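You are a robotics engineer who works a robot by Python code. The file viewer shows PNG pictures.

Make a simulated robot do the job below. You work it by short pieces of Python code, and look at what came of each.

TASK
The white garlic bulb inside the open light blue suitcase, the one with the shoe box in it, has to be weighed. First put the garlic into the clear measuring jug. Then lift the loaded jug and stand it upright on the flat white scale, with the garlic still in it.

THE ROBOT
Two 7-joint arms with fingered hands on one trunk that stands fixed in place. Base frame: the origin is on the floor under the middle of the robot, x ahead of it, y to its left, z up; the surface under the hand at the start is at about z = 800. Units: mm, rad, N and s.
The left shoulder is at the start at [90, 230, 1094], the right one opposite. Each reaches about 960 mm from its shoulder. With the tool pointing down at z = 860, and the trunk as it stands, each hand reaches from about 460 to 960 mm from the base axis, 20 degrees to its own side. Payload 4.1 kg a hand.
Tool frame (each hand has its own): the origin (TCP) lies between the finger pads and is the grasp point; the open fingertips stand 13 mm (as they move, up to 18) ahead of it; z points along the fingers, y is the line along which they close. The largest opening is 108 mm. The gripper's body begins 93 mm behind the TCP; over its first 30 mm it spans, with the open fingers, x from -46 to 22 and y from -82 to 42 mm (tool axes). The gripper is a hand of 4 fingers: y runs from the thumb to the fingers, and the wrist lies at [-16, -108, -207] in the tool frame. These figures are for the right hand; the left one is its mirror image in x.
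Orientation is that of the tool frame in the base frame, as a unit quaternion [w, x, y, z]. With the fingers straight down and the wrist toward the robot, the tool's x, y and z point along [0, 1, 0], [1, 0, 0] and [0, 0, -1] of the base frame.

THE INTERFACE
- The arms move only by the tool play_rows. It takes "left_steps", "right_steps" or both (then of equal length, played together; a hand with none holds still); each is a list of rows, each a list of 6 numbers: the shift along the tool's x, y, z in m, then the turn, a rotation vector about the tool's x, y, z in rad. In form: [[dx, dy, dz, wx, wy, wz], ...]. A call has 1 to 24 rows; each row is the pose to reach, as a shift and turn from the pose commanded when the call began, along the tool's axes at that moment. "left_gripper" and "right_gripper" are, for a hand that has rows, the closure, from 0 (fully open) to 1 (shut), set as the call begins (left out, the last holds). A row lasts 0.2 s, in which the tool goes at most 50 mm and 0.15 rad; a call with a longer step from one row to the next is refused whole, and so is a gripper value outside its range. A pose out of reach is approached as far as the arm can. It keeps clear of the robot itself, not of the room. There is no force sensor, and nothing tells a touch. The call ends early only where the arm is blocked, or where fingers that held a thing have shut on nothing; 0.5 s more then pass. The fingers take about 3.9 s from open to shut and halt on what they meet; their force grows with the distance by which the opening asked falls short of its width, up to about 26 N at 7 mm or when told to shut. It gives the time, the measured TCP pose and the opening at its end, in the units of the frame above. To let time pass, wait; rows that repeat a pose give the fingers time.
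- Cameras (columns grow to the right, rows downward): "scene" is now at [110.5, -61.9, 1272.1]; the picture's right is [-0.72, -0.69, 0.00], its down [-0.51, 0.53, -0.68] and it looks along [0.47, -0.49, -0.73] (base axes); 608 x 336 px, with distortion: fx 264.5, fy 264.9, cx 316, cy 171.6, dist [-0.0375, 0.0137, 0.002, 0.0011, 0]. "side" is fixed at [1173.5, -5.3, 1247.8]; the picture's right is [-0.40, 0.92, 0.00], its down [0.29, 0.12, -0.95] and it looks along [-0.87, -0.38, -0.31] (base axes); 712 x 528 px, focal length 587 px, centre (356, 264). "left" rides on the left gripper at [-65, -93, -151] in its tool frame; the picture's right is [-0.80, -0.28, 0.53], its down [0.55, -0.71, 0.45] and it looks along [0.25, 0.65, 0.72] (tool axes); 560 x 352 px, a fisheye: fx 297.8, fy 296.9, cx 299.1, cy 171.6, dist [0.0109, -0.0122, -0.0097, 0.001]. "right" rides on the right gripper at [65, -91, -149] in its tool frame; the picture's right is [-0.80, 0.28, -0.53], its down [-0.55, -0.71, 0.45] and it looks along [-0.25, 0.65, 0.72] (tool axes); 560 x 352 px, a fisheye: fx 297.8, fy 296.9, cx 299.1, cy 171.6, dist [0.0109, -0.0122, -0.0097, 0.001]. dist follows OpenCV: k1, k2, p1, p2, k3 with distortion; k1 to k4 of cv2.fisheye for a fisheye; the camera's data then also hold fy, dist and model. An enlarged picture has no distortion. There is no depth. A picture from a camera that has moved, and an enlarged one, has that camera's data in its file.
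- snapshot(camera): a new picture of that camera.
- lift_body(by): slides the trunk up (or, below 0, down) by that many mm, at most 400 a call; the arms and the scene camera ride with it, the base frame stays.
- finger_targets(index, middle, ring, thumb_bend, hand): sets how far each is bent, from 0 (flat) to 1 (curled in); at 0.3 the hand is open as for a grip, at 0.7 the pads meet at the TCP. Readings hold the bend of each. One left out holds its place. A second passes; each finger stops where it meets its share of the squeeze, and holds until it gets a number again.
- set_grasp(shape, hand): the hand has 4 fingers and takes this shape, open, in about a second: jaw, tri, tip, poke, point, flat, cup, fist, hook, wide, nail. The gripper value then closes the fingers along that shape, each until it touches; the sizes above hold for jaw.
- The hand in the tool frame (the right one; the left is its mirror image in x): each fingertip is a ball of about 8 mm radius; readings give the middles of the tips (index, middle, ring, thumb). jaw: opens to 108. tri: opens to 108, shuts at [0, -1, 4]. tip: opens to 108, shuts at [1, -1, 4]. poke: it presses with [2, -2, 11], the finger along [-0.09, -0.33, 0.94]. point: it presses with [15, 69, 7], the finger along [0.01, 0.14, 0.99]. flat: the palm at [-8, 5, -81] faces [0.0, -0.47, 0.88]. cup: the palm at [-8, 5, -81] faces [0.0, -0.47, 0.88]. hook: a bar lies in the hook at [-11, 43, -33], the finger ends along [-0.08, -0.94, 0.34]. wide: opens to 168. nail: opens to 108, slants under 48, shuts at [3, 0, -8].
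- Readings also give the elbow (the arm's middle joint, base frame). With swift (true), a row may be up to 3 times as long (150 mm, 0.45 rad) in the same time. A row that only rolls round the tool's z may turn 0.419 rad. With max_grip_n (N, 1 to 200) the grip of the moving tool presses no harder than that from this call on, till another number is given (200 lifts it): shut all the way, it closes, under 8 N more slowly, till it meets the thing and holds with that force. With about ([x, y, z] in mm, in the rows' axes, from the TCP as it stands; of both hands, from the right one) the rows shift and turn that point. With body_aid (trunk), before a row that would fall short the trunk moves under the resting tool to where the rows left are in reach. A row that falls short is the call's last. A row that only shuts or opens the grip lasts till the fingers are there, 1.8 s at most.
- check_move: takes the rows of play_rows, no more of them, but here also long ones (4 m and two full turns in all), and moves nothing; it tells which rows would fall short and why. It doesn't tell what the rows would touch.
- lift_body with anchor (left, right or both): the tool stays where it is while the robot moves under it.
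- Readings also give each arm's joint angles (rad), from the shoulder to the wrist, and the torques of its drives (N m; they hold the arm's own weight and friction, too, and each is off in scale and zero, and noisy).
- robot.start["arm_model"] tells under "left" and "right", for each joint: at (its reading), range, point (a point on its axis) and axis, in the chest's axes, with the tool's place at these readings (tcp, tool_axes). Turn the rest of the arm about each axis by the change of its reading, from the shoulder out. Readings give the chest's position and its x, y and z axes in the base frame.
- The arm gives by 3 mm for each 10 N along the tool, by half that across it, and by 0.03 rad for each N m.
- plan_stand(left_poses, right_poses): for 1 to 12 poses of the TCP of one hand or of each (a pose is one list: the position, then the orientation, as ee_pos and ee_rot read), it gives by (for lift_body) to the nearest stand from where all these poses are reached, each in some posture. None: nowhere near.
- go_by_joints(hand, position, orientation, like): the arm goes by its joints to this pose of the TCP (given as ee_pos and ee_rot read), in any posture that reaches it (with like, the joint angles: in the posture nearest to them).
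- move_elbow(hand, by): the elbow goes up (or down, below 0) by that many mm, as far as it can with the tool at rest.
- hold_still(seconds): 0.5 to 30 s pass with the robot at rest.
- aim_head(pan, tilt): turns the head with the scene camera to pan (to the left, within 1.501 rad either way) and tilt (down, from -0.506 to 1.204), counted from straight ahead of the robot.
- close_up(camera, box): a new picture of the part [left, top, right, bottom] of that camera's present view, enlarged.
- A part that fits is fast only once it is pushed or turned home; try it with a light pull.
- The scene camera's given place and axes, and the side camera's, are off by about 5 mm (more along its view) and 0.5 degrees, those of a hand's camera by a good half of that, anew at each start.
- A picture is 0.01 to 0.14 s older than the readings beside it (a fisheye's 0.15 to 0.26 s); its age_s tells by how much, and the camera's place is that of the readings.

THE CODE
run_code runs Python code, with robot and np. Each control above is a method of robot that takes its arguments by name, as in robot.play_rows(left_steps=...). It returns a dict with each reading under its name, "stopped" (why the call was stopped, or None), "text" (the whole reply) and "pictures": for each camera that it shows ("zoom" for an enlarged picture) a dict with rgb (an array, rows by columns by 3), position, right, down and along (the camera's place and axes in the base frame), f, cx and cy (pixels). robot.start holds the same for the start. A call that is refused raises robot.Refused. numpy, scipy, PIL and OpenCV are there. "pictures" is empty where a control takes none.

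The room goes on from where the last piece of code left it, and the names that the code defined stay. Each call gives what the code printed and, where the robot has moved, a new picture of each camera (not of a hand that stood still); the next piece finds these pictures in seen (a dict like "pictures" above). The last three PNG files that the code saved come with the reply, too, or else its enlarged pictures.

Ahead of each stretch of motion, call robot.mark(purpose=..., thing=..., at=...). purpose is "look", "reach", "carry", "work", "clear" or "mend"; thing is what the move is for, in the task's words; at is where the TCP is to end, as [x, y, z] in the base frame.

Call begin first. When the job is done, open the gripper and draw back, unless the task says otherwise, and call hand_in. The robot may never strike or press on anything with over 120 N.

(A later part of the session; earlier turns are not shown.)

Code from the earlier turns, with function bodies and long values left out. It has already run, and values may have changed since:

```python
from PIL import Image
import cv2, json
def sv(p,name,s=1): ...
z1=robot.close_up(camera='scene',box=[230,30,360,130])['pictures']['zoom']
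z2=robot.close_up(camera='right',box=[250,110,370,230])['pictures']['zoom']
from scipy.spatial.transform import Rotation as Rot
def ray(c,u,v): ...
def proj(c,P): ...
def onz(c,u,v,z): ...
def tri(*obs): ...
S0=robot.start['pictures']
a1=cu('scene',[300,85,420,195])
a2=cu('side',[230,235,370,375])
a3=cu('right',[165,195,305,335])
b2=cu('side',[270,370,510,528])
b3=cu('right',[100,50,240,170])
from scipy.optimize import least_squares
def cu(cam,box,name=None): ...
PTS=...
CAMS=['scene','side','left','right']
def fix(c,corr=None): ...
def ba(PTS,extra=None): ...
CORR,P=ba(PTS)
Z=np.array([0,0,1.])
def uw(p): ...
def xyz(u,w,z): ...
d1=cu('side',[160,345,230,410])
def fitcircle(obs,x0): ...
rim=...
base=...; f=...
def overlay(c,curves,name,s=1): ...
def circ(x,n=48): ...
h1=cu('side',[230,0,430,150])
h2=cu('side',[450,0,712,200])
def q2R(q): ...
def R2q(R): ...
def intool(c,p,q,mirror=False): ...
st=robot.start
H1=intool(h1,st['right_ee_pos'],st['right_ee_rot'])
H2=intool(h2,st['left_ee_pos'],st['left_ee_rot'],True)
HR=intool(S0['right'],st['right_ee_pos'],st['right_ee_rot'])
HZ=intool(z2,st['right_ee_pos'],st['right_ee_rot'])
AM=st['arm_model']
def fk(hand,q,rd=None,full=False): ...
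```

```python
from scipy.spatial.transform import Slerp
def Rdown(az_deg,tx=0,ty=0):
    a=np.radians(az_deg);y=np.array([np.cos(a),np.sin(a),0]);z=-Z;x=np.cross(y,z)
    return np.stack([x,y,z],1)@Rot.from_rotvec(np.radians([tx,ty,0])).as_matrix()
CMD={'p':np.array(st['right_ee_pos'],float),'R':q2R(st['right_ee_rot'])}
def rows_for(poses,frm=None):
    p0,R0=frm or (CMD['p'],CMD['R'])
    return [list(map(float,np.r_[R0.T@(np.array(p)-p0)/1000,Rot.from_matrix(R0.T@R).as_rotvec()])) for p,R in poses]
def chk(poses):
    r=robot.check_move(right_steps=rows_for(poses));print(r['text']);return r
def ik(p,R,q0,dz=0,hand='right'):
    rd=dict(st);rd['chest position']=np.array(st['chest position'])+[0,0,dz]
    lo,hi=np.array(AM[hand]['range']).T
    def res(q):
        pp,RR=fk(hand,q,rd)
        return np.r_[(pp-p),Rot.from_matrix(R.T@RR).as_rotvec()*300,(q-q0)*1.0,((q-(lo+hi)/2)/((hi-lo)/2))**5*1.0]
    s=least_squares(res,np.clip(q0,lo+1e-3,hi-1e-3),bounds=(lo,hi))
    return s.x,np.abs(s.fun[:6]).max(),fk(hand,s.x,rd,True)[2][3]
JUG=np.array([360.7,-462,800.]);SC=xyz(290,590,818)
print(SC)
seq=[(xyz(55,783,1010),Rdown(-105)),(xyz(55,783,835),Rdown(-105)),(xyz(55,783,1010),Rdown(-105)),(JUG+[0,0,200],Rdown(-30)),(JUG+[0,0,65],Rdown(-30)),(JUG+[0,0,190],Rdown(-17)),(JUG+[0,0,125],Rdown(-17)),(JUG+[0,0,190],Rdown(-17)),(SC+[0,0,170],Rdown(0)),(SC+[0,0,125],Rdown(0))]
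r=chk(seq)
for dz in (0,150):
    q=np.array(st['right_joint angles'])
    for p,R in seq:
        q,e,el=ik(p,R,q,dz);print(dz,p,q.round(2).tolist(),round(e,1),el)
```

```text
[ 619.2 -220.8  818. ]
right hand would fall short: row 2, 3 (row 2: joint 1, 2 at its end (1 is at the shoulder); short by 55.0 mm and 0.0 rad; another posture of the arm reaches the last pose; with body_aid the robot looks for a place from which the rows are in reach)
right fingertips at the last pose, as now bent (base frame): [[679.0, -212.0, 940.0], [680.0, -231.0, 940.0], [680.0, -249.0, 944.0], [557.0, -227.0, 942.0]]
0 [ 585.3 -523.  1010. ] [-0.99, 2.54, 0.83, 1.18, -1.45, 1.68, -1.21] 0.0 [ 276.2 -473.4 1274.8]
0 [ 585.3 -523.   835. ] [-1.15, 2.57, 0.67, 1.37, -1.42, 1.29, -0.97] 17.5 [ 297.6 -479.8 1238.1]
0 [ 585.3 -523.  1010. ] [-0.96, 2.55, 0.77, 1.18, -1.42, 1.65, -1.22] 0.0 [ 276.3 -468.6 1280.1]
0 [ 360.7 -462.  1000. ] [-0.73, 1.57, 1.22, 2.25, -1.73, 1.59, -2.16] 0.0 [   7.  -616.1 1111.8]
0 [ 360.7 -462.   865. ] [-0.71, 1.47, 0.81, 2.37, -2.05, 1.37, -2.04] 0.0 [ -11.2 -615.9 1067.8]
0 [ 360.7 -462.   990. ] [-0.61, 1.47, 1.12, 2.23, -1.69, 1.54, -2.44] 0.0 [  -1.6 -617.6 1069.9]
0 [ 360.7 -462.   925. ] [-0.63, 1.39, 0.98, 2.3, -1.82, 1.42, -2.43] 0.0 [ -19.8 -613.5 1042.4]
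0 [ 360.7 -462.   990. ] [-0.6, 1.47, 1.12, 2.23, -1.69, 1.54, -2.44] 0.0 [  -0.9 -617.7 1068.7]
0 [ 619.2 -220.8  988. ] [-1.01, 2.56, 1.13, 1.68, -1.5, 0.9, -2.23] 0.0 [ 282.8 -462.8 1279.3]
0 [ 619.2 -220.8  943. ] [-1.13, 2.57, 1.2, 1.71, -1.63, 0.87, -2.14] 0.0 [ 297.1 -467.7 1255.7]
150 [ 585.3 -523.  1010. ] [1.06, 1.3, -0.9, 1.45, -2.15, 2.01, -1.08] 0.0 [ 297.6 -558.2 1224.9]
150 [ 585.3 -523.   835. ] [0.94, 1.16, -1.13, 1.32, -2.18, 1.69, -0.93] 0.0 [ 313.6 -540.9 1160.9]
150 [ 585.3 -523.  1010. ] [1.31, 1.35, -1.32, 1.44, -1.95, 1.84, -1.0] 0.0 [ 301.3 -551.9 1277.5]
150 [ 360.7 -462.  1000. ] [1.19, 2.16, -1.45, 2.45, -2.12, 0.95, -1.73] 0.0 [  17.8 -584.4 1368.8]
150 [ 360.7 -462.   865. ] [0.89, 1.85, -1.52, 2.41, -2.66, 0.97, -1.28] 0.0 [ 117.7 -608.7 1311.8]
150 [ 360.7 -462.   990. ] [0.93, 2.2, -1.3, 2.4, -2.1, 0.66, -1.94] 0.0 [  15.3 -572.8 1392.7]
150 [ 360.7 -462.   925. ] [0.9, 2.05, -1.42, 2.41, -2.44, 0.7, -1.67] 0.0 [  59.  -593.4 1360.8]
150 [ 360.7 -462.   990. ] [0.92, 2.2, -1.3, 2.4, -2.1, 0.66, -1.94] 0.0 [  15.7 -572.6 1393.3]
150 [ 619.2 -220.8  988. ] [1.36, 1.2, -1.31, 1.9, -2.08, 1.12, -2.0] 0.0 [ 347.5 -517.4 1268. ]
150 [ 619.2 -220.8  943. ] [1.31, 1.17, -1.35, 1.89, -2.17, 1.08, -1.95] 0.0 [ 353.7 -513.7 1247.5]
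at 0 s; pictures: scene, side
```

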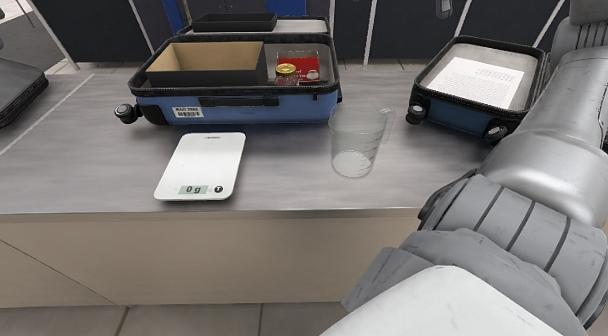

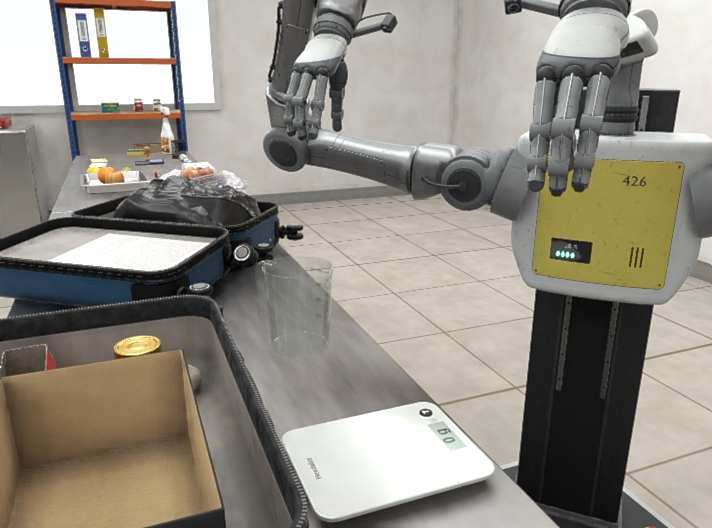

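```python
lo,hi=np.array(AM['right']['range']).T
def ikm(p,R,q0,dz=0,wq=.3):
    rd=dict(st);rd['chest position']=np.array(st['chest position'])+[0,0,dz]
    def res(q):
        pp,RR=fk('right',q,rd)
        return np.r_[(pp-p),Rot.from_matrix(R.T@RR).as_rotvec()*300,(q-q0)*wq,((q-(lo+hi)/2)/((hi-lo)/2))**5*3.0]
    s=least_squares(res,np.clip(q0,lo+1e-3,hi-1e-3),bounds=(lo,hi))
    return s.x,np.abs(s.fun[:6]).max(),fk('right',s.x,rd,True)[2][3]
for name,qs in (('B',np.array([1.3,1.35,-1.3,1.4,-1.9,1.8,-1.])),('A',np.array(st['right_joint angles']))):
    q=qs
    for p,R in seq:
        q,e,el=ikm(p,R,q);print(name,p,q.round(2).tolist(),round(e,1),el,'margin',np.minimum(q-lo,hi-q).min().round(2))
q0=np.array(st['right_joint angles']);q1,_,_=ikm(*seq[0],np.array([1.3,1.35,-1.3,1.4,-1.9,1.8,-1.]))
for s in np.linspace(0,1,9):
    p,R,pts=fk('right',q0+(q1-q0)*s,full=True);print(p,R[:,2].round(2).tolist(),pts[3])
```

```text
B [ 585.3 -523.  1010. ] [2.06, 1.36, -2.09, 1.35, -1.61, 1.76, -1.13] 0.0 [ 284.2 -509.8 1269.5] margin 0.24
B [ 585.3 -523.   835. ] [1.64, 1.32, -1.9, 1.42, -1.73, 1.58, -0.91] 0.0 [ 318.3 -526.9 1181.5] margin 0.43
B [ 585.3 -523.  1010. ] [2.06, 1.35, -2.1, 1.35, -1.61, 1.76, -1.13] 0.0 [ 284.2 -509.5 1270.1] margin 0.25
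B [ 360.7 -462.  1000. ] [1.65, 2.28, -1.36, 2.33, -1.64, 1.3, -2.16] 0.0 [ -32.1 -580.6 1190. ] margin 0.18
B [ 360.7 -462.   865. ] [0.74, 2.22, -1.01, 2.44, -2.05, 0.84, -1.68] 0.1 [  26.3 -563.9 1262.6] margin 0.07
B [ 360.7 -462.   990. ] [1.66, 2.34, -1.46, 2.3, -1.57, 1.13, -2.47] 0.0 [ -52.8 -575.  1181.8] margin 0.21
B [ 360.7 -462.   925. ] [1.31, 2.33, -1.4, 2.36, -1.71, 0.84, -2.33] 0.0 [ -43.9 -563.5 1223.9] margin 0.15
B [ 360.7 -462.   990. ] [1.68, 2.34, -1.48, 2.3, -1.57, 1.14, -2.47] 0.0 [ -52.1 -576.1 1178.7] margin 0.21
B [ 619.2 -220.8  988. ] [1.79, 1.3, -1.52, 1.83, -1.73, 1.14, -2.14] 0.0 [ 319.9 -506.4 1227.9] margin 0.68
B [ 619.2 -220.8  943. ] [1.72, 1.28, -1.54, 1.87, -1.82, 1.09, -2.07] 0.0 [ 328.3 -507.5 1210.9] margin 0.65
A [ 585.3 -523.  1010. ] [-0.98, 2.54, 0.81, 1.18, -1.44, 1.67, -1.21] 0.1 [ 276.1 -471.9 1276.6] margin 0.02
A [ 585.3 -523.   835. ] [-1.15, 2.57, 0.67, 1.37, -1.42, 1.29, -0.97] 17.5 [ 297.6 -479.8 1238.1] margin 0.0
A [ 585.3 -523.  1010. ] [-0.98, 2.54, 0.81, 1.18, -1.44, 1.67, -1.21] 0.1 [ 276.1 -471.8 1276.7] margin 0.02
A [ 360.7 -462.  1000. ] [-0.65, 1.56, 1.17, 2.25, -1.73, 1.63, -2.16] 0.0 [  12.4 -617.8 1101.9] margin 0.26
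A [ 360.7 -462.   865. ] [-0.65, 1.44, 0.79, 2.38, -2.05, 1.41, -2.07] 0.0 [ -10.6 -615.7 1052.1] margin 0.14
A [ 360.7 -462.   990. ] [-0.61, 1.47, 1.13, 2.23, -1.69, 1.54, -2.44] 0.0 [  -1.9 -617.5 1070.4] margin 0.28
A [ 360.7 -462.   925. ] [-0.63, 1.39, 0.97, 2.3, -1.82, 1.43, -2.43] 0.0 [ -19.3 -613.5 1040.9] margin 0.21
A [ 360.7 -462.   990. ] [-0.61, 1.47, 1.13, 2.23, -1.69, 1.54, -2.44] 0.0 [  -1.9 -617.5 1070.5] margin 0.28
A [ 619.2 -220.8  988. ] [-0.98, 2.57, 1.1, 1.68, -1.49, 0.88, -2.23] 0.1 [ 281.5 -459.9 1283.9] margin 0.0
A [ 619.2 -220.8  943. ] [-1.13, 2.57, 1.19, 1.71, -1.63, 0.87, -2.14] 0.2 [ 296.8 -467.6 1256.3] margin 0.0
[ 304.  -430.3 1168.4] [0.0, -0.0, -1.0] [  74.6 -619.2 1118.5]
[ 355.8 -426.8 1140.3] [-0.1, 0.2, -0.97] [ 110.1 -619.3 1103.9]
[ 409.3 -414.5 1108.8] [-0.19, 0.35, -0.92] [ 150.3 -614.5 1098. ]
[ 460.2 -396.9 1074.8] [-0.25, 0.44, -0.86] [ 191.8 -604.6 1102.6]
[ 504.6 -381.3 1040.1] [-0.28, 0.48, -0.83] [ 230.4 -590.  1118.5]
[ 540.6 -378.1 1008.1] [-0.26, 0.46, -0.85] [ 262.1 -571.6 1145.1]
[ 567.6 -397.6  985.8] [-0.21, 0.37, -0.9] [ 283.3 -551.  1180.9]
[ 584.3 -446.2  983. ] [-0.11, 0.22, -0.97] [ 291.4 -529.9 1223.4]
[ 585.3 -523.  1010. ] [0.0, 0.0, -1.0] [ 284.2 -509.8 1269.5]
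at 0 s; pictures: none, as the robot has not moved
```

```python
hover=(xyz(55,783,1060),Rdown(-103))
for j1 in (1.5,1.7,1.9,2.1):
    q1,e,el=ikm(*hover,np.array([j1,1.35,-j1,1.4,-1.8,1.8,-1.1]),wq=3)
    print(q1.round(2).tolist(),e,el)
    print([fk('right',q0+(q1-q0)*s)[0].round().tolist() for s in np.linspace(0,1,9)])
```

```text
[1.98, 1.39, -1.81, 1.31, -1.74, 1.93, -1.24] 0.03351186648160365 [ 279.3 -519.8 1258.6]
[[304.0, -430.0, 1168.0], [352.0, -433.0, 1146.0], [402.0, -429.0, 1121.0], [452.0, -420.0, 1094.0], [496.0, -411.0, 1068.0], [534.0, -411.0, 1046.0], [563.0, -427.0, 1032.0], [581.0, -464.0, 1034.0], [585.0, -523.0, 1060.0]]
[2.04, 1.38, -1.91, 1.31, -1.69, 1.89, -1.23] 0.02812141701614055 [ 277.6 -514.8 1268.8]
[[304.0, -430.0, 1168.0], [353.0, -431.0, 1145.0], [405.0, -425.0, 1119.0], [454.0, -413.0, 1092.0], [499.0, -402.0, 1065.0], [537.0, -401.0, 1041.0], [565.0, -418.0, 1028.0], [583.0, -458.0, 1031.0], [585.0, -523.0, 1060.0]]
[2.1, 1.37, -2.01, 1.31, -1.65, 1.85, -1.23] 0.025063273843109024 [ 276.2 -509.6 1278.3]
[[304.0, -430.0, 1168.0], [354.0, -430.0, 1144.0], [407.0, -421.0, 1117.0], [457.0, -406.0, 1089.0], [502.0, -393.0, 1061.0], [539.0, -391.0, 1037.0], [568.0, -409.0, 1023.0], [585.0, -453.0, 1028.0], [585.0, -523.0, 1060.0]]
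[2.14, 1.36, -2.1, 1.31, -1.61, 1.82, -1.23] 0.02342135118727995 [ 275.2 -504.4 1287. ]
[[304.0, -430.0, 1168.0], [355.0, -428.0, 1143.0], [408.0, -417.0, 1115.0], [460.0, -400.0, 1086.0], [505.0, -384.0, 1057.0], [542.0, -381.0, 1033.0], [570.0, -400.0, 1019.0], [587.0, -448.0, 1025.0], [585.0, -523.0, 1060.0]]
at 0 s; pictures: none, as the robot has not moved
```

```python
def show(r):
    print('stopped:',r['stopped'])
    for k in ('time_s','right_ee_pos','right_ee_rot','right_grip_width','right_shape','right_bend','right_fingertips','right_joint angles','right_joint torques','right_elbow','chest position'):
        print(k,r.get(k))
    print('uw',uw(r['right_ee_pos']))
robot.mark(purpose='reach',thing='white garlic bulb',at=hover[0].tolist())
r=robot.go_by_joints(hand='right',position=hover[0].tolist(),orientation=R2q(hover[1]),like=[2.1,1.37,-2.01,1.31,-1.65,1.85,-1.23])
CMD['p'],CMD['R']=hover
show(r);r1=r
```

```text
stopped: None
time_s 5.8
right_ee_pos [584.4, -523.6, 1060.1]
right_ee_rot [0.0, 0.993, -0.114, 0.0]
right_grip_width 107.7
right_shape jaw
right_bend [0.3, 0.3, 0.3, 0.3]
right_fingertips [[9.5, 61.0, 3.7], [-10.2, 61.5, 3.9], [-27.3, 62.1, -0.1], [-6.5, -61.3, 2.2]]
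right_joint angles [2.143, 1.37, -2.075, 1.332, -1.625, 1.836, -1.213]
right_joint torques [17.51, -4.1, 6.86, -5.97, -0.07, 0.05, -0.03]
right_elbow [269.4, -509.6, 1289.0]
chest position [4.3, -3.0, 1065.0]
uw [  53.9  782.8 1060.1]
at 6 s; pictures: scene, right, side
```

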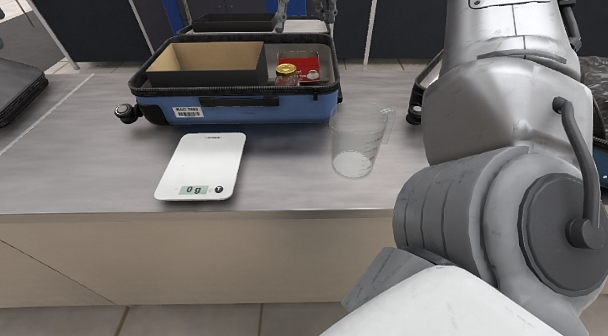

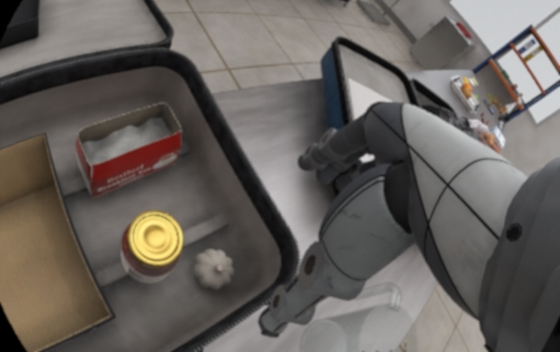

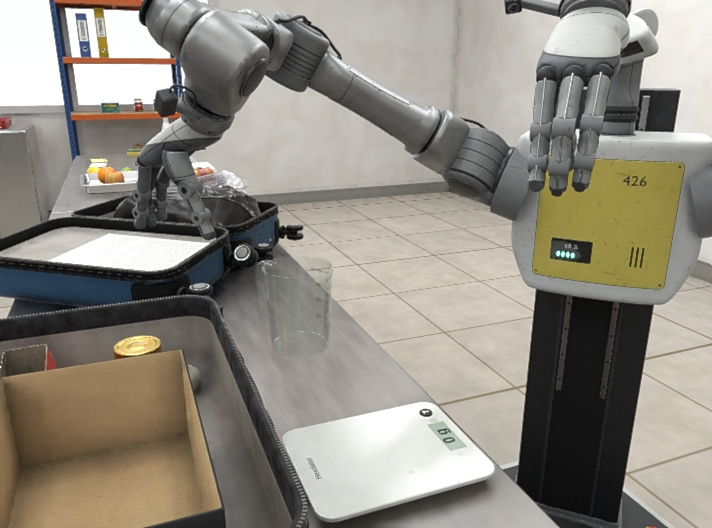

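```python
S1=dict(seen)
for k in S1: S1[k]['cam']=k
e1=cu('right',[90,150,310,350])
e2=cu('right',[170,225,260,315])
e3=cu('side',[110,80,290,250])
```

```text
at 6 s; pictures: 023_zoom.png, 024_zoom.png, 025_zoom.png
```

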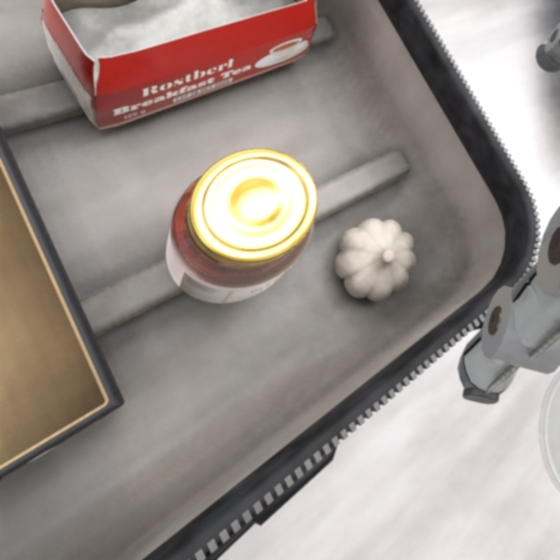

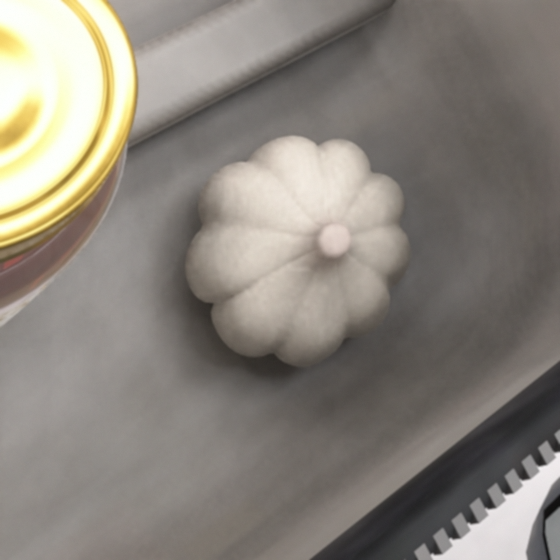

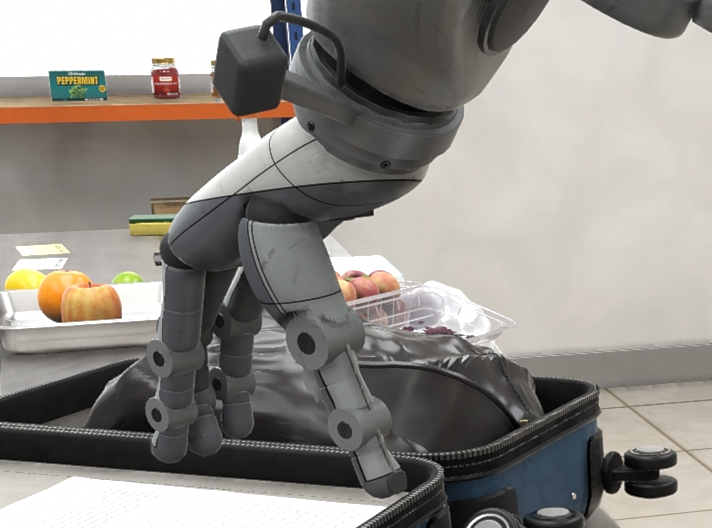

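```python
print('pred lid',proj(fix(e1),P['lid']),'sbNR',proj(fix(e1),P['sbNR']),' raw',proj(e1,P['lid']),proj(e1,P['sbNR']))
PTS['lid']=PTS['lid'][:3]+[(e1,254,203)]
PTS['sbNR']=PTS['sbNR'][:5]+[(e1,122,403)]
PTS['sbFR']=PTS['sbFR'][:4]+[(S1['right'],47,132)]
PTS['teaNL']=[(z1,249,97),(e1,97,59)]
CORR,P=ba(PTS)
g,e=tri((fix(e2),298,252),(fix(d1),292,272))
print('garlic',g,uw(g),e,'dia',226/e2['f']*((g-e2['position'])@e2['along']),e2['f'],e2['cx'],e2['cy'])
for z in (g[2],):
    O=np.array([uw(onz(fix(e2),u,v,z)) for u,v in [(187,265),(205,185),(290,136),(355,143),(400,185),(409,250),(387,315),(310,367),(225,345)]]);print(O)
print('rim',[uw(onz(fix(e1),u,v,924)) for u,v in [(205,550),(345,432),(470,325),(534,255),(525,190),(430,20)]])
print('inner band lower edge',[uw(onz(fix(e1),u,v,895)) for u,v in [(145,558),(330,415),(490,282),(503,225),(385,10)]])
print('jar lid edge',[uw(onz(fix(e1),u,v,920)) for u,v in [(317,203),(254,150),(191,210),(254,257)]])
print('jar body',[uw(onz(fix(e1),u,v,825)) for u,v in [(168,255),(225,302),(280,280)]])
```

```text
pred lid [[255.4 204.8]] sbNR [[114.9 406.3]]  raw [[245.2 208. ]] [[ 96.2 419.5]]
scene [ 2.6 -1.  17.4] [0.04, 0.62, -0.34]
side [ 0.5 -3.2 -1.7] [0.04, -0.15, -0.22]
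left [ 0.6 -0.1  3.1] [0.15, -0.09, 0.27]
right [-1.9 -0.1 -8.9] [0.12, 0.16, -0.26]
T [ 509.7 -190.4  820.7] [0.4, 0.4, 1.2, 0.7]
d1 [ 576.9 -139.   819.4] [1.4, 0.5, 0.7, 1.5]
d2 [ 535.2 -180.9  819. ] [0.5, 0.2, 0.3, 0.6]
d3 [ 518.3 -164.2  818.8] [0.6, 0.3, 0.5, 0.3]
d4 [ 560.4 -122.2  819. ] [0.5, 0.3, 0.8, 0.5]
hex [ 671.6 -275.3  818.6] [0.4, 0.2, 0.8, 0.7]
sbNL [ 888.7 -240.1  935.3] [0.4, 0.4]
sbNR [ 679.8 -441.6  940.3] [0.8, 1.0, 0.7, 0.8, 0.7, 1.2]
sbFR [ 813.5 -574.4  940. ] [0.5, 0.4, 1.7, 0.8, 2.3]
sbFL [1015.6 -371.3  938.7] [0.2, 0.1]
lid [ 663.6 -528.5  921.7] [1.7, 0.7, 0.9, 1.6]
zip [ 523.4 -502.7  889.6] [1.1, 0.6]
teaNL [ 760.3 -583.8  900. ] [0.6, 0.3]
garlic [ 570.  -539.2  823.1] [ 32.8 783.9 823.1] [2.7, 2.7] dia 56.71714699738853 1471.2 749.7 -269.0
[[ 57.7 797.9 823.1]
 [ 45.3 813.1 823.1]
 [ 20.5 813.7 823.1]
 [  5.9 803.6 823.1]
 [  0.4 787.8 823.1]
 [  6.7 771.8 823.1]
 [ 20.  760.8 823.1]
 [ 43.  760.8 823.1]
 [ 58.3 776.5 823.1]]
rim [array([174.6, 727. , 924. ]), array([116.5, 727.8, 924. ]), array([ 40.3, 729.5, 924. ]), array([-18.7, 738. , 924. ]), array([-38., 775., 924.]), array([-40.7, 910.3, 924. ])]
inner band lower edge [array([191.4, 733.5, 895. ]), array([113.2, 733. , 895. ]), array([  1.3, 736.8, 895. ]), array([-28.2, 761.9, 895. ]), array([-31.2, 939.8, 895. ])]
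jar lid edge [array([ 80.9, 828.4, 920. ]), array([ 96.6, 867.9, 920. ]), array([132.3, 851.4, 920. ]), array([117.7, 818. , 920. ])]
jar body [array([138.1, 852.3, 825. ]), array([122.9, 811.7, 825. ]), array([ 91.9, 807.2, 825. ])]
at 6 s; pictures: none, as the robot has not moved
```

```python
robot.mark(purpose='reach',thing='white garlic bulb',at=[570,-540,826])
r=robot.set_grasp(shape='tri',hand='right');show(r);r2=r
f1=cu('side',[110,80,290,250])
f2=cu('right',[240,80,480,350])
```

```text
stopped: None
time_s 6.7
right_ee_pos [584.6, -523.7, 1060.0]
right_ee_rot [0.0, 0.993, -0.115, 0.0]
right_grip_width 105.5
right_shape tri
right_bend [0.3, 0.3, 0.93, 0.31]
right_fingertips [[9.9, 61.0, 4.3], [-10.2, 61.5, 3.9], [-26.6, -8.5, -56.6], [-6.5, -61.3, 2.2]]
right_joint angles [2.143, 1.368, -2.075, 1.33, -1.625, 1.838, -1.213]
right_joint torques [18.36, -4.64, 6.58, -4.97, -0.17, 0.11, -0.07]
right_elbow [269.4, -509.6, 1289.0]
chest position [4.4, -3.0, 1065.0]
uw [  54.  783. 1060.]
at 7 s; pictures: scene, side, 027_zoom.png, 028_zoom.png
```

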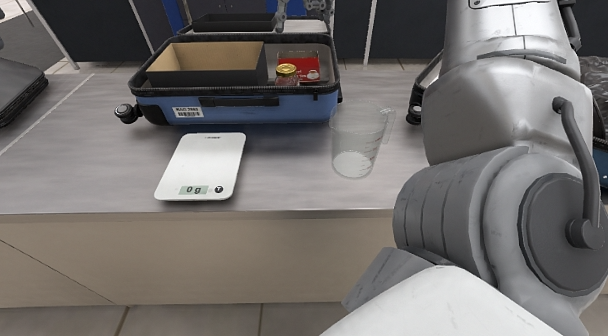

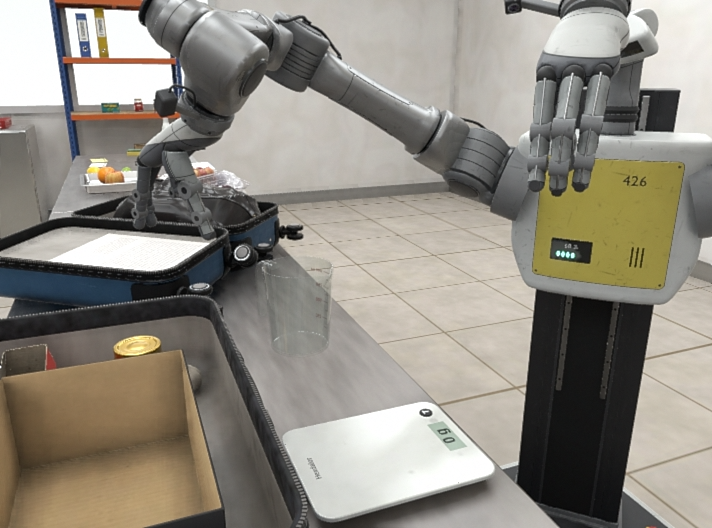

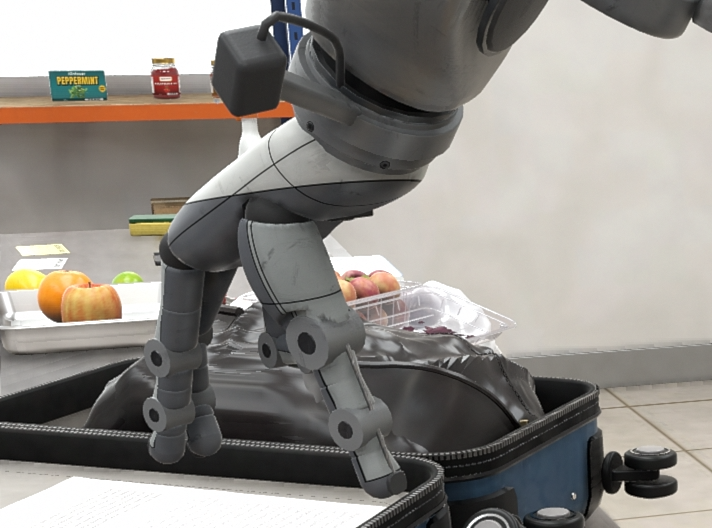

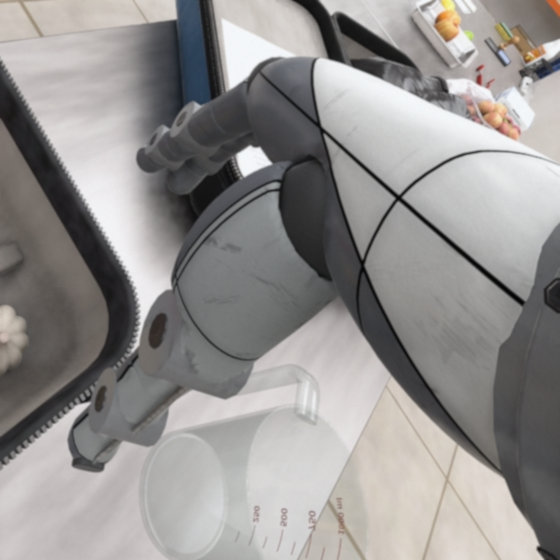

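```python
H1=intool(h1,st['right_ee_pos'],st['right_ee_rot']);H2=intool(h2,st['left_ee_pos'],st['left_ee_rot'],True)
F1=intool(f1,r2['right_ee_pos'],r2['right_ee_rot']);F2=intool(f2,r2['right_ee_pos'],r2['right_ee_rot'])
for n,o in {'iK':[(H1,329,253),(H2,273,197),(F1,188,250)],'iP':[(H1,312,370),(H2,255,342),(F1,176,354)],'iD':[(H1,303,435),(H2,250,432),(F1,170,411)],'iT':[(H1,296,475),(H2,246,486),(F1,168,446)],
 'mT':[(H1,257,478),(H2,303,495),(F1,204,438)],
 'tT':[(H1,381,447),(F1,383,478)],'tM':[(H1,381,328),(F1,324,337)],'tI':[(H1,380,403),(F1,359,425)],'tB':[(H1,385,235),(F1,282,240)],
 'cam':[(H1,565,84),(F1,253,70)],'flange':[(H1,365,105),(F1,375,110)]}.items():
    print(n,tri(*o))
print(proj(F2,r2['right_fingertips']))
```

```text
iK (array([ 11.3,  29.4, -84. ]), [2.3, 4.1, 2.6])
iP (array([ 10.9,  46.6, -37.9]), [2.7, 4.3, 2.3])
iD (array([  9.9,  56. , -10.9]), [1.8, 2.7, 1.7])
iT (array([ 9.1, 61.7,  5.7]), [1.6, 2.6, 1.6])
mT (array([-9.4, 62.8,  6.9]), [2.2, 2.9, 2.3])
tT (array([ -9.7, -61.3,   4.4]), [0.7, 0.7])
tM (array([ -0.7, -42.7, -52.2]), [1.3, 1.3])
tI (array([ -6.3, -53.1, -17. ]), [0.9, 0.9])
tB (array([  6.8, -31.9, -92. ]), [0.0, 0.0])
cam (array([  65.7, -104.5, -160.1]), [0.8, 0.8])
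flange (array([ -17.6,  -63.6, -145.7]), [3.9, 3.9])
[[153.3 156.5]
 [185.4 178.2]
 [289.7 276.9]
 [ 96.6 433.2]]
at 7 s; pictures: none, as the robot has not moved
```

```python
def seg(a,b,ra,rb,n=5): return [np.r_[np.array(a)*(1-s)+np.array(b)*s,ra*(1-s)+rb*s] for s in np.linspace(0,1,n)]
def hand_model(w):
    d=61.3-(w/2+8);parts={}
    def chain(pts,rs): return sum([seg(pts[i],pts[i+1],rs[i],rs[i+1]) for i in range(len(pts)-1)],[])
    parts['index']=chain([(11,30,-84),(11,48-.45*d,-38),(10,57-.8*d,-11),(10,61-d,5)],[12,12,11,9])
    parts['middle']=chain([(-10,33,-82),(-10,62-.45*d,-42),(-10,65-.8*d,-13),(-10,61.5-d,5)],[12,12,11,9])
    parts['ring']=chain([(-32,30,-84),(-30,20,-38),(-28,-8,-38),(-27,-8,-57)],[12,12,11,9])
    parts['thumb']=chain([(5,-28,-95),(0,-43+.4*d,-52),(-5,-53+.78*d,-17),(-6.5+.14*d,-61.3+d,3)],[18,16,13,10])
    pl=[]
    for x in (-35,-22,-8,7): pl+=seg((x,22,-90),(x*.9,-45,-126),14,18,6)
    parts['palm']=pl
    ax=np.array([0,.606,.796]);e1_=np.array([1.,0,0]);e2_=np.cross(ax,e1_);wr=np.array([-16,-108,-207.])
    parts['wrist']=[np.r_[wr+ax*s+rr*(np.cos(t)*e1_+np.sin(t)*e2_),8] for s,rr in((85,31),(60,33),(30,45),(0,48)) for t in np.linspace(0,6.28,16)]
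    parts['cam']=[np.array([67,-102,-160,21.])]+seg((67,-102,-160),(10,-75,-150),8,8)
    return {k:np.array(v) for k,v in parts.items()}
def draw_model(c,H,name):
    im=np.ascontiguousarray(np.asarray(c['rgb']).astype(np.uint8).copy())
    for k,v in H.items():
        for s in v:
            q=proj(c,s[:3])[0];rr=s[3]*c['f']/((s[:3]-c['position'])@c['along'])
            cv2.circle(im,(int(q[0]),int(q[1])),int(rr),(255,0,0),1)
    Image.fromarray(im).save(name)
draw_model(F1,hand_model(106),'o1.png');draw_model(H1,hand_model(106),'o2.png')
def env(Q):
    u,w,z=Q.T;out={}
    rc=42;a=(-31+rc)-u;b=(733+rc)-w
    din=rc-(np.hypot(np.maximum(a,0),np.maximum(b,0))+np.minimum(np.maximum(a,b),0))
    dh=np.maximum(din,-13-din)
    out['wall']=np.where(z>927,np.hypot(np.maximum(dh,0),z-927),dh)
    rf=25;out['fillet']=np.where((din<rf)&(z<804+rf),rf-np.hypot(rf-din,804+rf-z),99)
    dj=np.hypot(u-107,w-841)-35;out['jar']=np.where(z>922,np.hypot(np.maximum(dj,0),z-922),dj)
    out['box']=np.linalg.norm(np.maximum(np.stack([179-u,790-w,z-940],1),0),axis=1)
    out['rail']=np.linalg.norm(np.maximum(np.stack([-10-u,828-w,z-822],1),0),axis=1)
    return out
def clear(p,R,w):
    o=[]
    for k,v in hand_model(w).items():
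        for n,d in env(uw(v[:,:3]@R.T+p)).items(): o.append((round(float((d-v[:,3]).min()),1),k,n))
    return sorted(o)
G=xyz(32,785,825)
res=[]
for az in range(-115,-69,5):
    for tx in (-10,-5,0,5,10):
        for ty in (-15,-10,-5,0,5):
            c=clear(G,Rdown(az,tx,ty),72);res.append((-np.log(sum(np.exp(-x[0]/3) for x in c))*3,az,tx,ty,c[:5]))
res.sort(key=lambda x:-x[0])
for x in res[:12]: print(x)
print([uw(onz(fix(e1),u,v,z)) for u,v,z in [(408,170,806),(400,152,815),(92,335,806),(85,305,815)]])
```

```text
(np.float64(0.18677732982883466), -105, 0, -10, [(2.6, 'index', 'rail'), (3.1, 'middle', 'wall'), (7.0, 'middle', 'fillet'), (12.0, 'cam', 'box'), (12.5, 'thumb', 'jar')])
(np.float64(0.18543951898987376), -115, -5, -5, [(1.8, 'middle', 'wall'), (5.9, 'palm', 'wall'), (7.7, 'middle', 'fillet'), (8.2, 'wrist', 'wall'), (9.3, 'index', 'rail')])
(np.float64(-0.16261757356146317), -110, 0, -10, [(1.1, 'middle', 'wall'), (5.4, 'index', 'rail'), (6.3, 'middle', 'fillet'), (10.5, 'thumb', 'jar'), (12.0, 'palm', 'jar')])
(np.float64(-0.1960023590873516), -110, -5, -5, [(3.0, 'middle', 'wall'), (4.1, 'palm', 'wall'), (5.0, 'wrist', 'wall'), (6.2, 'index', 'rail'), (8.3, 'middle', 'fillet')])
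(np.float64(-0.7587503333125513), -105, 0, -5, [(1.2, 'middle', 'wall'), (2.8, 'index', 'rail'), (6.3, 'middle', 'fillet'), (8.5, 'palm', 'wall'), (12.1, 'wrist', 'wall')])
(np.float64(-0.8424598178539415), -105, -5, -5, [(2.6, 'palm', 'wall'), (3.2, 'index', 'rail'), (4.4, 'wrist', 'wall'), (4.7, 'middle', 'wall'), (8.9, 'cam', 'box')])
(np.float64(-0.9028129290315925), -100, 0, -10, [(0.1, 'index', 'rail'), (5.5, 'middle', 'wall'), (7.7, 'middle', 'fillet'), (8.3, 'thumb', 'fillet'), (11.3, 'cam', 'box')])
(np.float64(-0.9223730227530442), -115, -5, -10, [(1.5, 'cam', 'box'), (2.9, 'middle', 'wall'), (6.5, 'thumb', 'jar'), (6.6, 'palm', 'jar'), (8.1, 'middle', 'fillet')])
(np.float64(-0.9770806847169853), -110, -5, -10, [(0.7, 'cam', 'box'), (4.1, 'middle', 'wall'), (6.1, 'index', 'rail'), (8.7, 'middle', 'fillet'), (9.3, 'palm', 'jar')])
(np.float64(-1.2685543527967704), -115, 0, -10, [(-0.6, 'middle', 'wall'), (5.9, 'middle', 'fillet'), (8.4, 'index', 'rail'), (8.7, 'thumb', 'jar'), (10.5, 'palm', 'jar')])
(np.float64(-1.3897790383714976), -105, -5, -10, [(0.5, 'cam', 'box'), (3.3, 'index', 'rail'), (5.6, 'middle', 'wall'), (6.2, 'wrist', 'wall'), (9.6, 'middle', 'fillet')])
(np.float64(-1.3948396892480748), -110, 0, -5, [(-0.6, 'middle', 'wall'), (5.7, 'index', 'rail'), (5.7, 'middle', 'fillet'), (9.6, 'palm', 'wall'), (13.3, 'ring', 'wall')])
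[array([-31.1, 836.1, 806. ]), array([-28. , 851.3, 815. ]), array([181.6, 832.3, 806. ]), array([179.3, 847.9, 815. ])]
at 7 s; pictures: o1.png, o2.png
```

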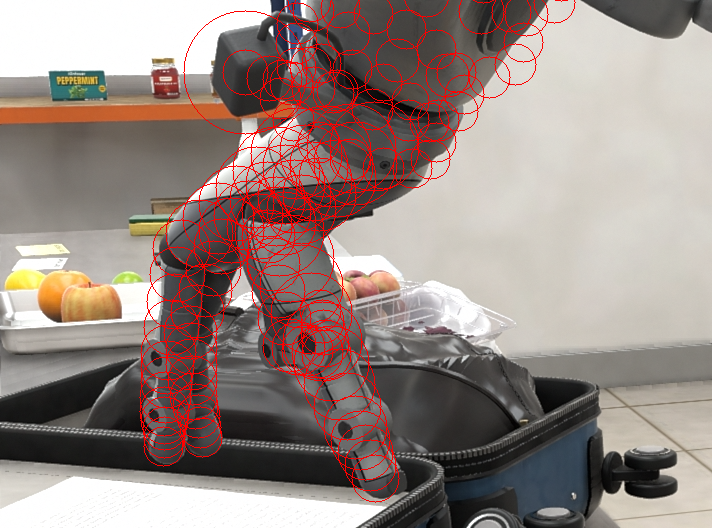

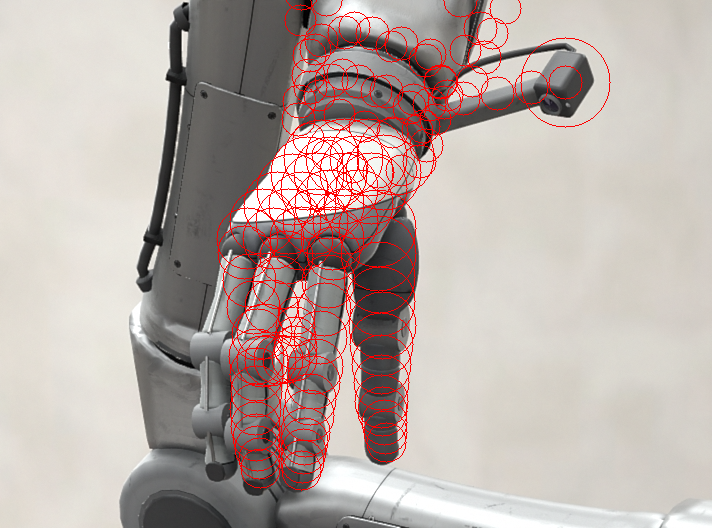

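```python
from scipy.interpolate import CubicSpline,PchipInterpolator
def ease(n): t=np.arange(1,n+1)/n; return .5-.5*np.cos(np.pi*t)
def line(p,R,n,frm=None):
    p0,R0=frm or (CMD['p'],CMD['R'])
    sl=Slerp([0,1],Rot.from_matrix([R0,R]))
    return [(p0+(np.array(p)-p0)*s,sl(min(s,1)).as_matrix()) for s in ease(n)]
def play(poses,**kw):
    r=robot.play_rows(right_steps=rows_for(poses),**kw)
    CMD['p'],CMD['R']=np.array(poses[-1][0],float),poses[-1][1]
    show(r);print('err',np.array(r['right_ee_pos'])-CMD['p'],np.degrees(Rot.from_matrix(CMD['R'].T@q2R(r['right_ee_rot'])).as_rotvec()))
    return r
RG=Rdown(-103,0,-8)
print([clear(G-RG[:,2]*d,RG,72)[:2] for d in (0,30,60,90,120)])
pre=G-RG[:,2]*110
_=chk([(pre,RG),(G,RG)])
r3=play(line(pre,RG,8),right_gripper=0.32)
```

```text
[[(1.7, 'index', 'rail'), (3.2, 'middle', 'wall')], [(5.5, 'middle', 'wall'), (17.9, 'thumb', 'wall')], [(7.8, 'middle', 'wall'), (21.4, 'thumb', 'wall')], [(11.4, 'middle', 'wall'), (24.9, 'thumb', 'wall')], [(23.0, 'middle', 'wall'), (31.1, 'thumb', 'wall')]]
every row is in reach
right fingertips at the last pose, as now bent (base frame): [[566.0, -602.0, 820.0], [546.0, -599.0, 822.0], [554.0, -528.0, 885.0], [577.0, -479.0, 824.0]]
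stopped: None
time_s 8.7
right_ee_pos [586.1, -543.5, 933.6]
right_ee_rot [-0.007, 0.991, -0.113, -0.069]
right_grip_width 73.2
right_shape tri
right_bend [0.43, 0.43, 0.95, 0.43]
right_fingertips [[9.0, 43.9, 3.8], [-10.3, 43.9, 4.1], [-26.2, -7.2, -59.9], [-5.0, -43.9, 2.9]]
right_joint angles [1.911, 1.316, -2.119, 1.292, -1.58, 1.688, -1.215]
right_joint torques [20.21, 0.16, 6.44, -4.96, -0.14, 0.18, 0.02]
right_elbow [309.1, -506.4, 1239.6]
chest position [5.1, -1.0, 1065.6]
uw [ 41.3 798.2 933.6]
err [ 1.   0.4 -0.3] [-0.1  0.   0. ]
at 9 s; pictures: scene, right, side
```

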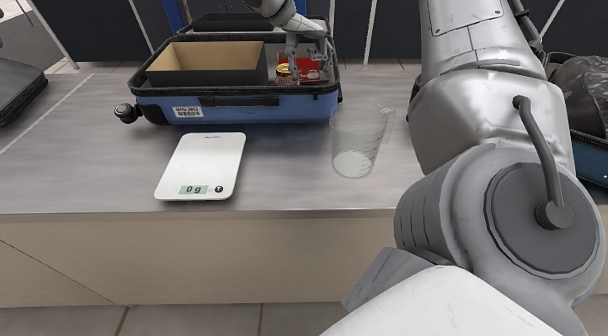

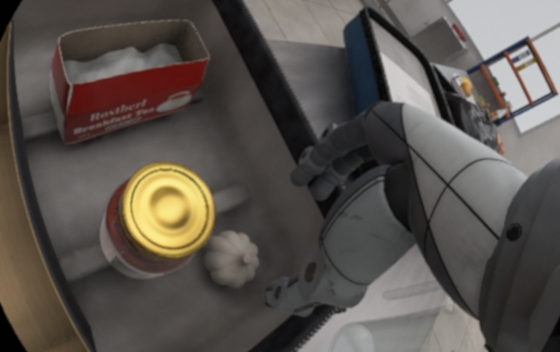

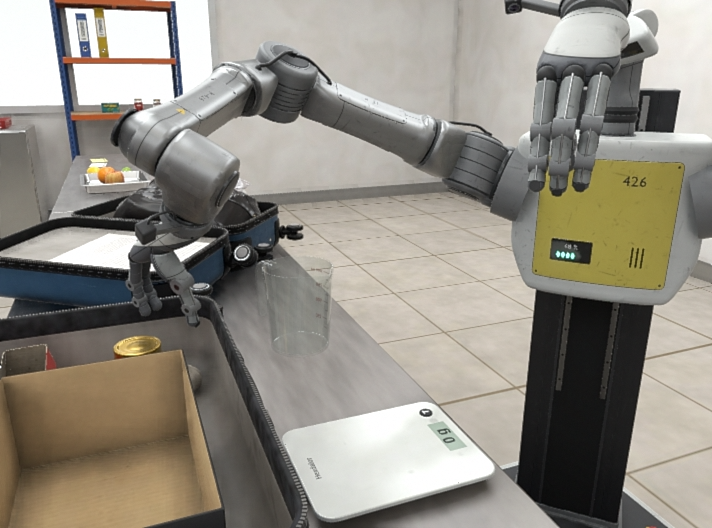

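```python
S2=dict(seen)
for k in S2: S2[k]['cam']=k
g1=cu('right',[110,120,340,330])
g2=cu('side',[100,200,260,410])
g3=cu('scene',[240,0,360,110])
def bright(p,name,gain=1.6):
    Image.fromarray(np.clip(np.asarray(p['rgb'])*gain,0,255).astype(np.uint8)).save(name)
bright(g1,'o1.png');sv(g2,'o2.png');sv(g3,'o3.png')
Rm=q2R(r3['right_ee_rot']);tips=np.array(r3['right_fingertips'])@Rm.T+r3['right_ee_pos']
for c in (g1,g2,g3): print(proj(fix(c),tips).tolist(),proj(fix(c),[g,P['lid']]))
```

```text
[[478.76529270197005, 146.03778265626318], [516.531529424087, 172.79251711510673], [659.2712521627359, 250.86421879257722], [435.6055682021644, 382.58624469882636]] [[347.9 321.4]
 [219.9 212.5]]
[[266.48488962896727, 277.47394215787665], [295.032510427594, 263.38903053239324], [350.8534820639118, 169.23457508391616], [385.95869702967434, 302.73156950911425]] [[369.2 449.4]
 [248.3 363.9]]
[[367.55393102090693, 205.36606947991822], [379.53446356121304, 211.17250374360293], [335.73664048639216, 152.18428422285876], [292.498573667297, 233.4129383256289]] [[341.2 331.2]
 [261.8 205.5]]
at 9 s; pictures: o1.png, o2.png, o3.png
```

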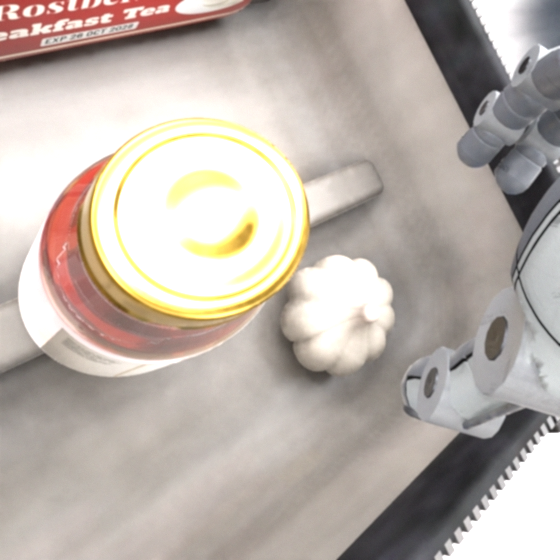

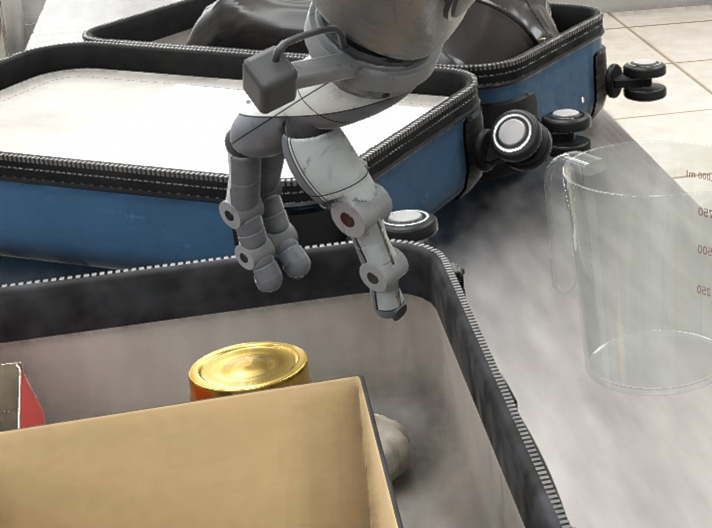

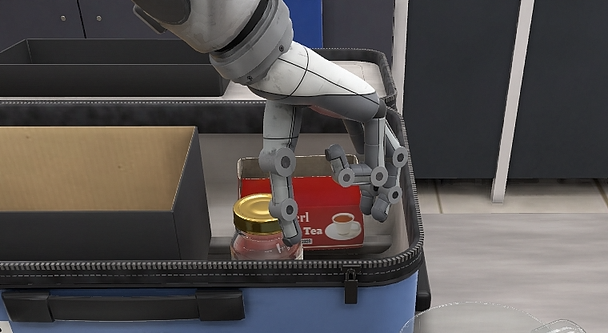

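```python
def fix(c,corr=None):
    x=(corr or CORR)[c['cam']]
    R=np.stack([c['right'],c['down'],c['along']],1)
    R2=R@Rot.from_rotvec(x[3:6]).as_matrix()
    d=dict(c); d['position']=c['position']+R@x[:3]; d['right'],d['down'],d['along']=R2.T
    if len(x)>6:
        d['f']=c['f']*(1+x[6])
        if 'fy' in c: d['fy']=c['fy']*(1+x[6])
    return d
def ba(PTS,KN):
    names=list(PTS)
    x0=np.concatenate([np.zeros(28)]+[tri(*PTS[n])[0] for n in names])
    def res(x):
        corr={k:x[7*i:7*i+7] for i,k in enumerate(CAMS)}
        r=[]
        for k in CAMS:
            s=1 if k in('scene','side') else .6
            r+=list(corr[k][:3]/(np.array([4,4,8])*s))+list(corr[k][3:6]/(np.radians(.45)*s))+[corr[k][6]/.007]
        for j,n in enumerate(names):
            p=x[28+3*j:31+3*j]
            for c,u,v in PTS[n]:
                sg=np.hypot(1,.6*c['f']/np.linalg.norm(x0[28+3*j:31+3*j]-c['position']))*(2 if n=='garlic' else 1)
                r+=list((proj(fix(c,corr),p)[0]-[u,v])/sg)
        for p,c,u,v in KN:
            r+=list((proj(fix(c,corr),p)[0]-[u,v])/(1.5*c['f']/np.linalg.norm(p-c['position'])))
        return np.array(r)
    s=least_squares(res,x0,x_scale=np.array(([1]*3+[.002]*4)*4+[1]*(3*len(names))))
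    x=s.x
    corr={k:x[7*i:7*i+7] for i,k in enumerate(CAMS)}
    P={n:x[28+3*j:31+3*j] for j,n in enumerate(names)}
    for k in CAMS: print(k,corr[k][:3],np.degrees(corr[k][3:6]).round(2).tolist(),round(corr[k][6],4))
    for n in names: print(n,P[n],uw(P[n]),[round(float(np.linalg.norm(proj(fix(c,corr),P[n])[0]-[u,v])),1) for c,u,v in PTS[n]])
    print([round(float(np.linalg.norm(proj(fix(c,corr),p)[0]-[u,v])),1) for p,c,u,v in KN])
    return corr,P
PTS['lid']=PTS['lid'][:4]+[(g1,200,210),(g2,248,364)]
PTS['garlic']=[(e2,298,252),(g1,338,314),(d1,270,277)]
PTS['stem']=[(e2,334,240),(g1,372,313)]
PTS['railend']=[(e1,400,152),(g1,368,162)]
PTS['sbNR']=PTS['sbNR'][:6]+[(g2,364,376),(g3,171,211)]
KN=[(tips[0],g1,477,148),(tips[1],g1,514,175),(tips[0],g2,268,278),(tips[1],g2,296,264),(tips[3],g2,388,304),(tips[0],g3,367,207),(tips[1],g3,379,213),(tips[3],g3,291,236)]
CORR,P=ba(PTS,KN)
g=P['garlic'];print('dia',226/e2['f']*((g-fix(e2)['position'])@e2['along']))
for c,pts in((e2,[(187,265),(409,250),(290,136),(310,367)]),(g1,[(281,318),(395,312),(336,255),(340,374)])):
    print([round(float(np.linalg.norm(np.cross(g-ray(fix(c),u,v)[0],ray(fix(c),u,v)[1]))),1) for u,v in pts])
print('rim',[uw(onz(fix(g1),u,v,925)) for u,v in [(470,5),(500,62),(450,545),(530,450)]],[uw(onz(fix(g3),u,v,925)) for u,v in [(411,170),(420,235)]])
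print('band',[uw(onz(fix(g1),u,v,897)) for u,v in [(405,0),(465,115),(338,558),(455,437)]])
```

```text
scene [ 2.7 -2.6 10.6] [-0.1, 0.64, -0.3] 0.0056
side [ 0.8 -5.  -2.3] [0.08, -0.18, -0.57] -0.0038
left [-0.9  0.3 -0. ] [0.17, -0.11, 0.29] 0.0038
right [ 1.  -0.7 -6.4] [-0.04, -0.08, -0.03] -0.0114
T [ 508.8 -189.2  822.6] [232.9 490.4 822.6] [0.5, 0.7, 1.3, 0.7]
d1 [ 576.  -137.7  821.5] [317.  500.3 821.5] [1.1, 0.7, 0.8, 1.3]
d2 [ 534.4 -179.7  820.8] [257.8 501.4 820.8] [0.7, 0.3, 0.2, 0.6]
d3 [ 517.4 -163.   820.8] [257.3 477.5 820.8] [0.7, 0.2, 0.5, 0.2]
d4 [ 559.5 -120.9  821.2] [316.8 476.8 821.2] [0.5, 0.5, 0.8, 0.5]
hex [ 671.1 -274.4  819.6] [289.8 664.6 819.6] [0.2, 0.5, 1.0, 0.6]
sbNL [ 888.7 -239.5  936.3] [470.2 791.3 936.3] [0.0, 0.0]
sbNR [ 679.7 -442.   940.9] [179.1 790.7 940.9] [1.0, 0.7, 2.0, 1.4, 0.7, 3.1, 1.7, 2.4]
sbFR [ 815.2 -576.7  939.3] [182.4 981.8 939.3] [0.3, 0.1, 2.1, 0.5, 1.6]
sbFL [1018.5 -372.1  937.8] [470.7 976.8 937.8] [0.2, 0.2]
lid [ 664.6 -529.2  921.5] [107.5 842.7 921.5] [2.3, 2.3, 1.5, 2.2, 8.3, 0.9]
zip [ 522.4 -503.   890.3] [ 23.9 724.8 890.3] [1.5, 1.6]
teaNL [ 760.5 -584.9  899.8] [137.4 949.5 899.8] [0.7, 0.4]
garlic [ 572.2 -540.6  822.7] [ 33.3 786.4 822.7] [2.7, 5.0, 4.8]
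stem [ 570.1 -539.   848.1] [ 32.9 783.9 848.1] [0.3, 0.2]
railend [ 572.4 -633.4  808.3] [-31.3 853.2 808.3] [1.6, 1.5]
[3.8, 3.2, 1.0, 1.4, 0.5, 1.1, 1.2, 1.9]
dia 57.733090541927254
[26.2, 28.6, 28.9, 28.3]
[28.0, 25.4, 29.7, 25.4]
rim [array([-35.6, 889.6, 925. ]), array([-36.1, 859.8, 925. ]), array([ 87.9, 729. , 925. ]), array([ 47.4, 728.4, 925. ])] [array([-37.5, 914.3, 925. ]), array([-37.3, 782.4, 925. ])]
band [array([-28., 910., 897.]), array([-29.3, 846.7, 897. ]), array([106.4, 737. , 897. ]), array([ 53.3, 737.5, 897. ])]
at 9 s; pictures: none, as the robot has not moved
```

```python
G=np.array([572.0,-539.3,824.0])
print(clear(G,RG,69)[:5])
robot.mark(purpose='reach',thing='white garlic bulb',at=G.tolist())
r4=play(line(G,RG,10),right_gripper=0.36)
k1=cu('right',[200,120,380,320]);k2=cu('side',[100,260,260,420]);k3=cu('scene',[240,10,360,120])
```

```text
[(1.7, 'index', 'rail'), (5.9, 'middle', 'wall'), (7.3, 'middle', 'fillet'), (12.2, 'palm', 'wall'), (12.3, 'wrist', 'wall')]
stopped: None
time_s 11.2
right_ee_pos [573.0, -540.0, 824.1]
right_ee_rot [-0.007, 0.991, -0.113, -0.069]
right_grip_width 69.3
right_shape tri
right_bend [0.44, 0.44, 0.95, 0.44]
right_fingertips [[7.9, 42.1, 4.1], [-10.0, 41.2, 4.0], [-27.3, -8.2, -58.7], [-4.1, -42.3, 2.4]]
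right_joint angles [1.723, 1.281, -2.11, 1.354, -1.604, 1.527, -1.065]
right_joint torques [20.56, 2.72, 5.72, -4.8, 0.07, 0.27, -0.05]
right_elbow [327.3, -517.1, 1197.7]
chest position [5.2, -1.1, 1065.6]
uw [ 34.3 786.6 824.1]
err [ 1.  -0.7  0.1] [-0.1  0.   0. ]
at 11 s; pictures: scene, right, side, 037_zoom.png, 038_zoom.png, 039_zoom.png
```

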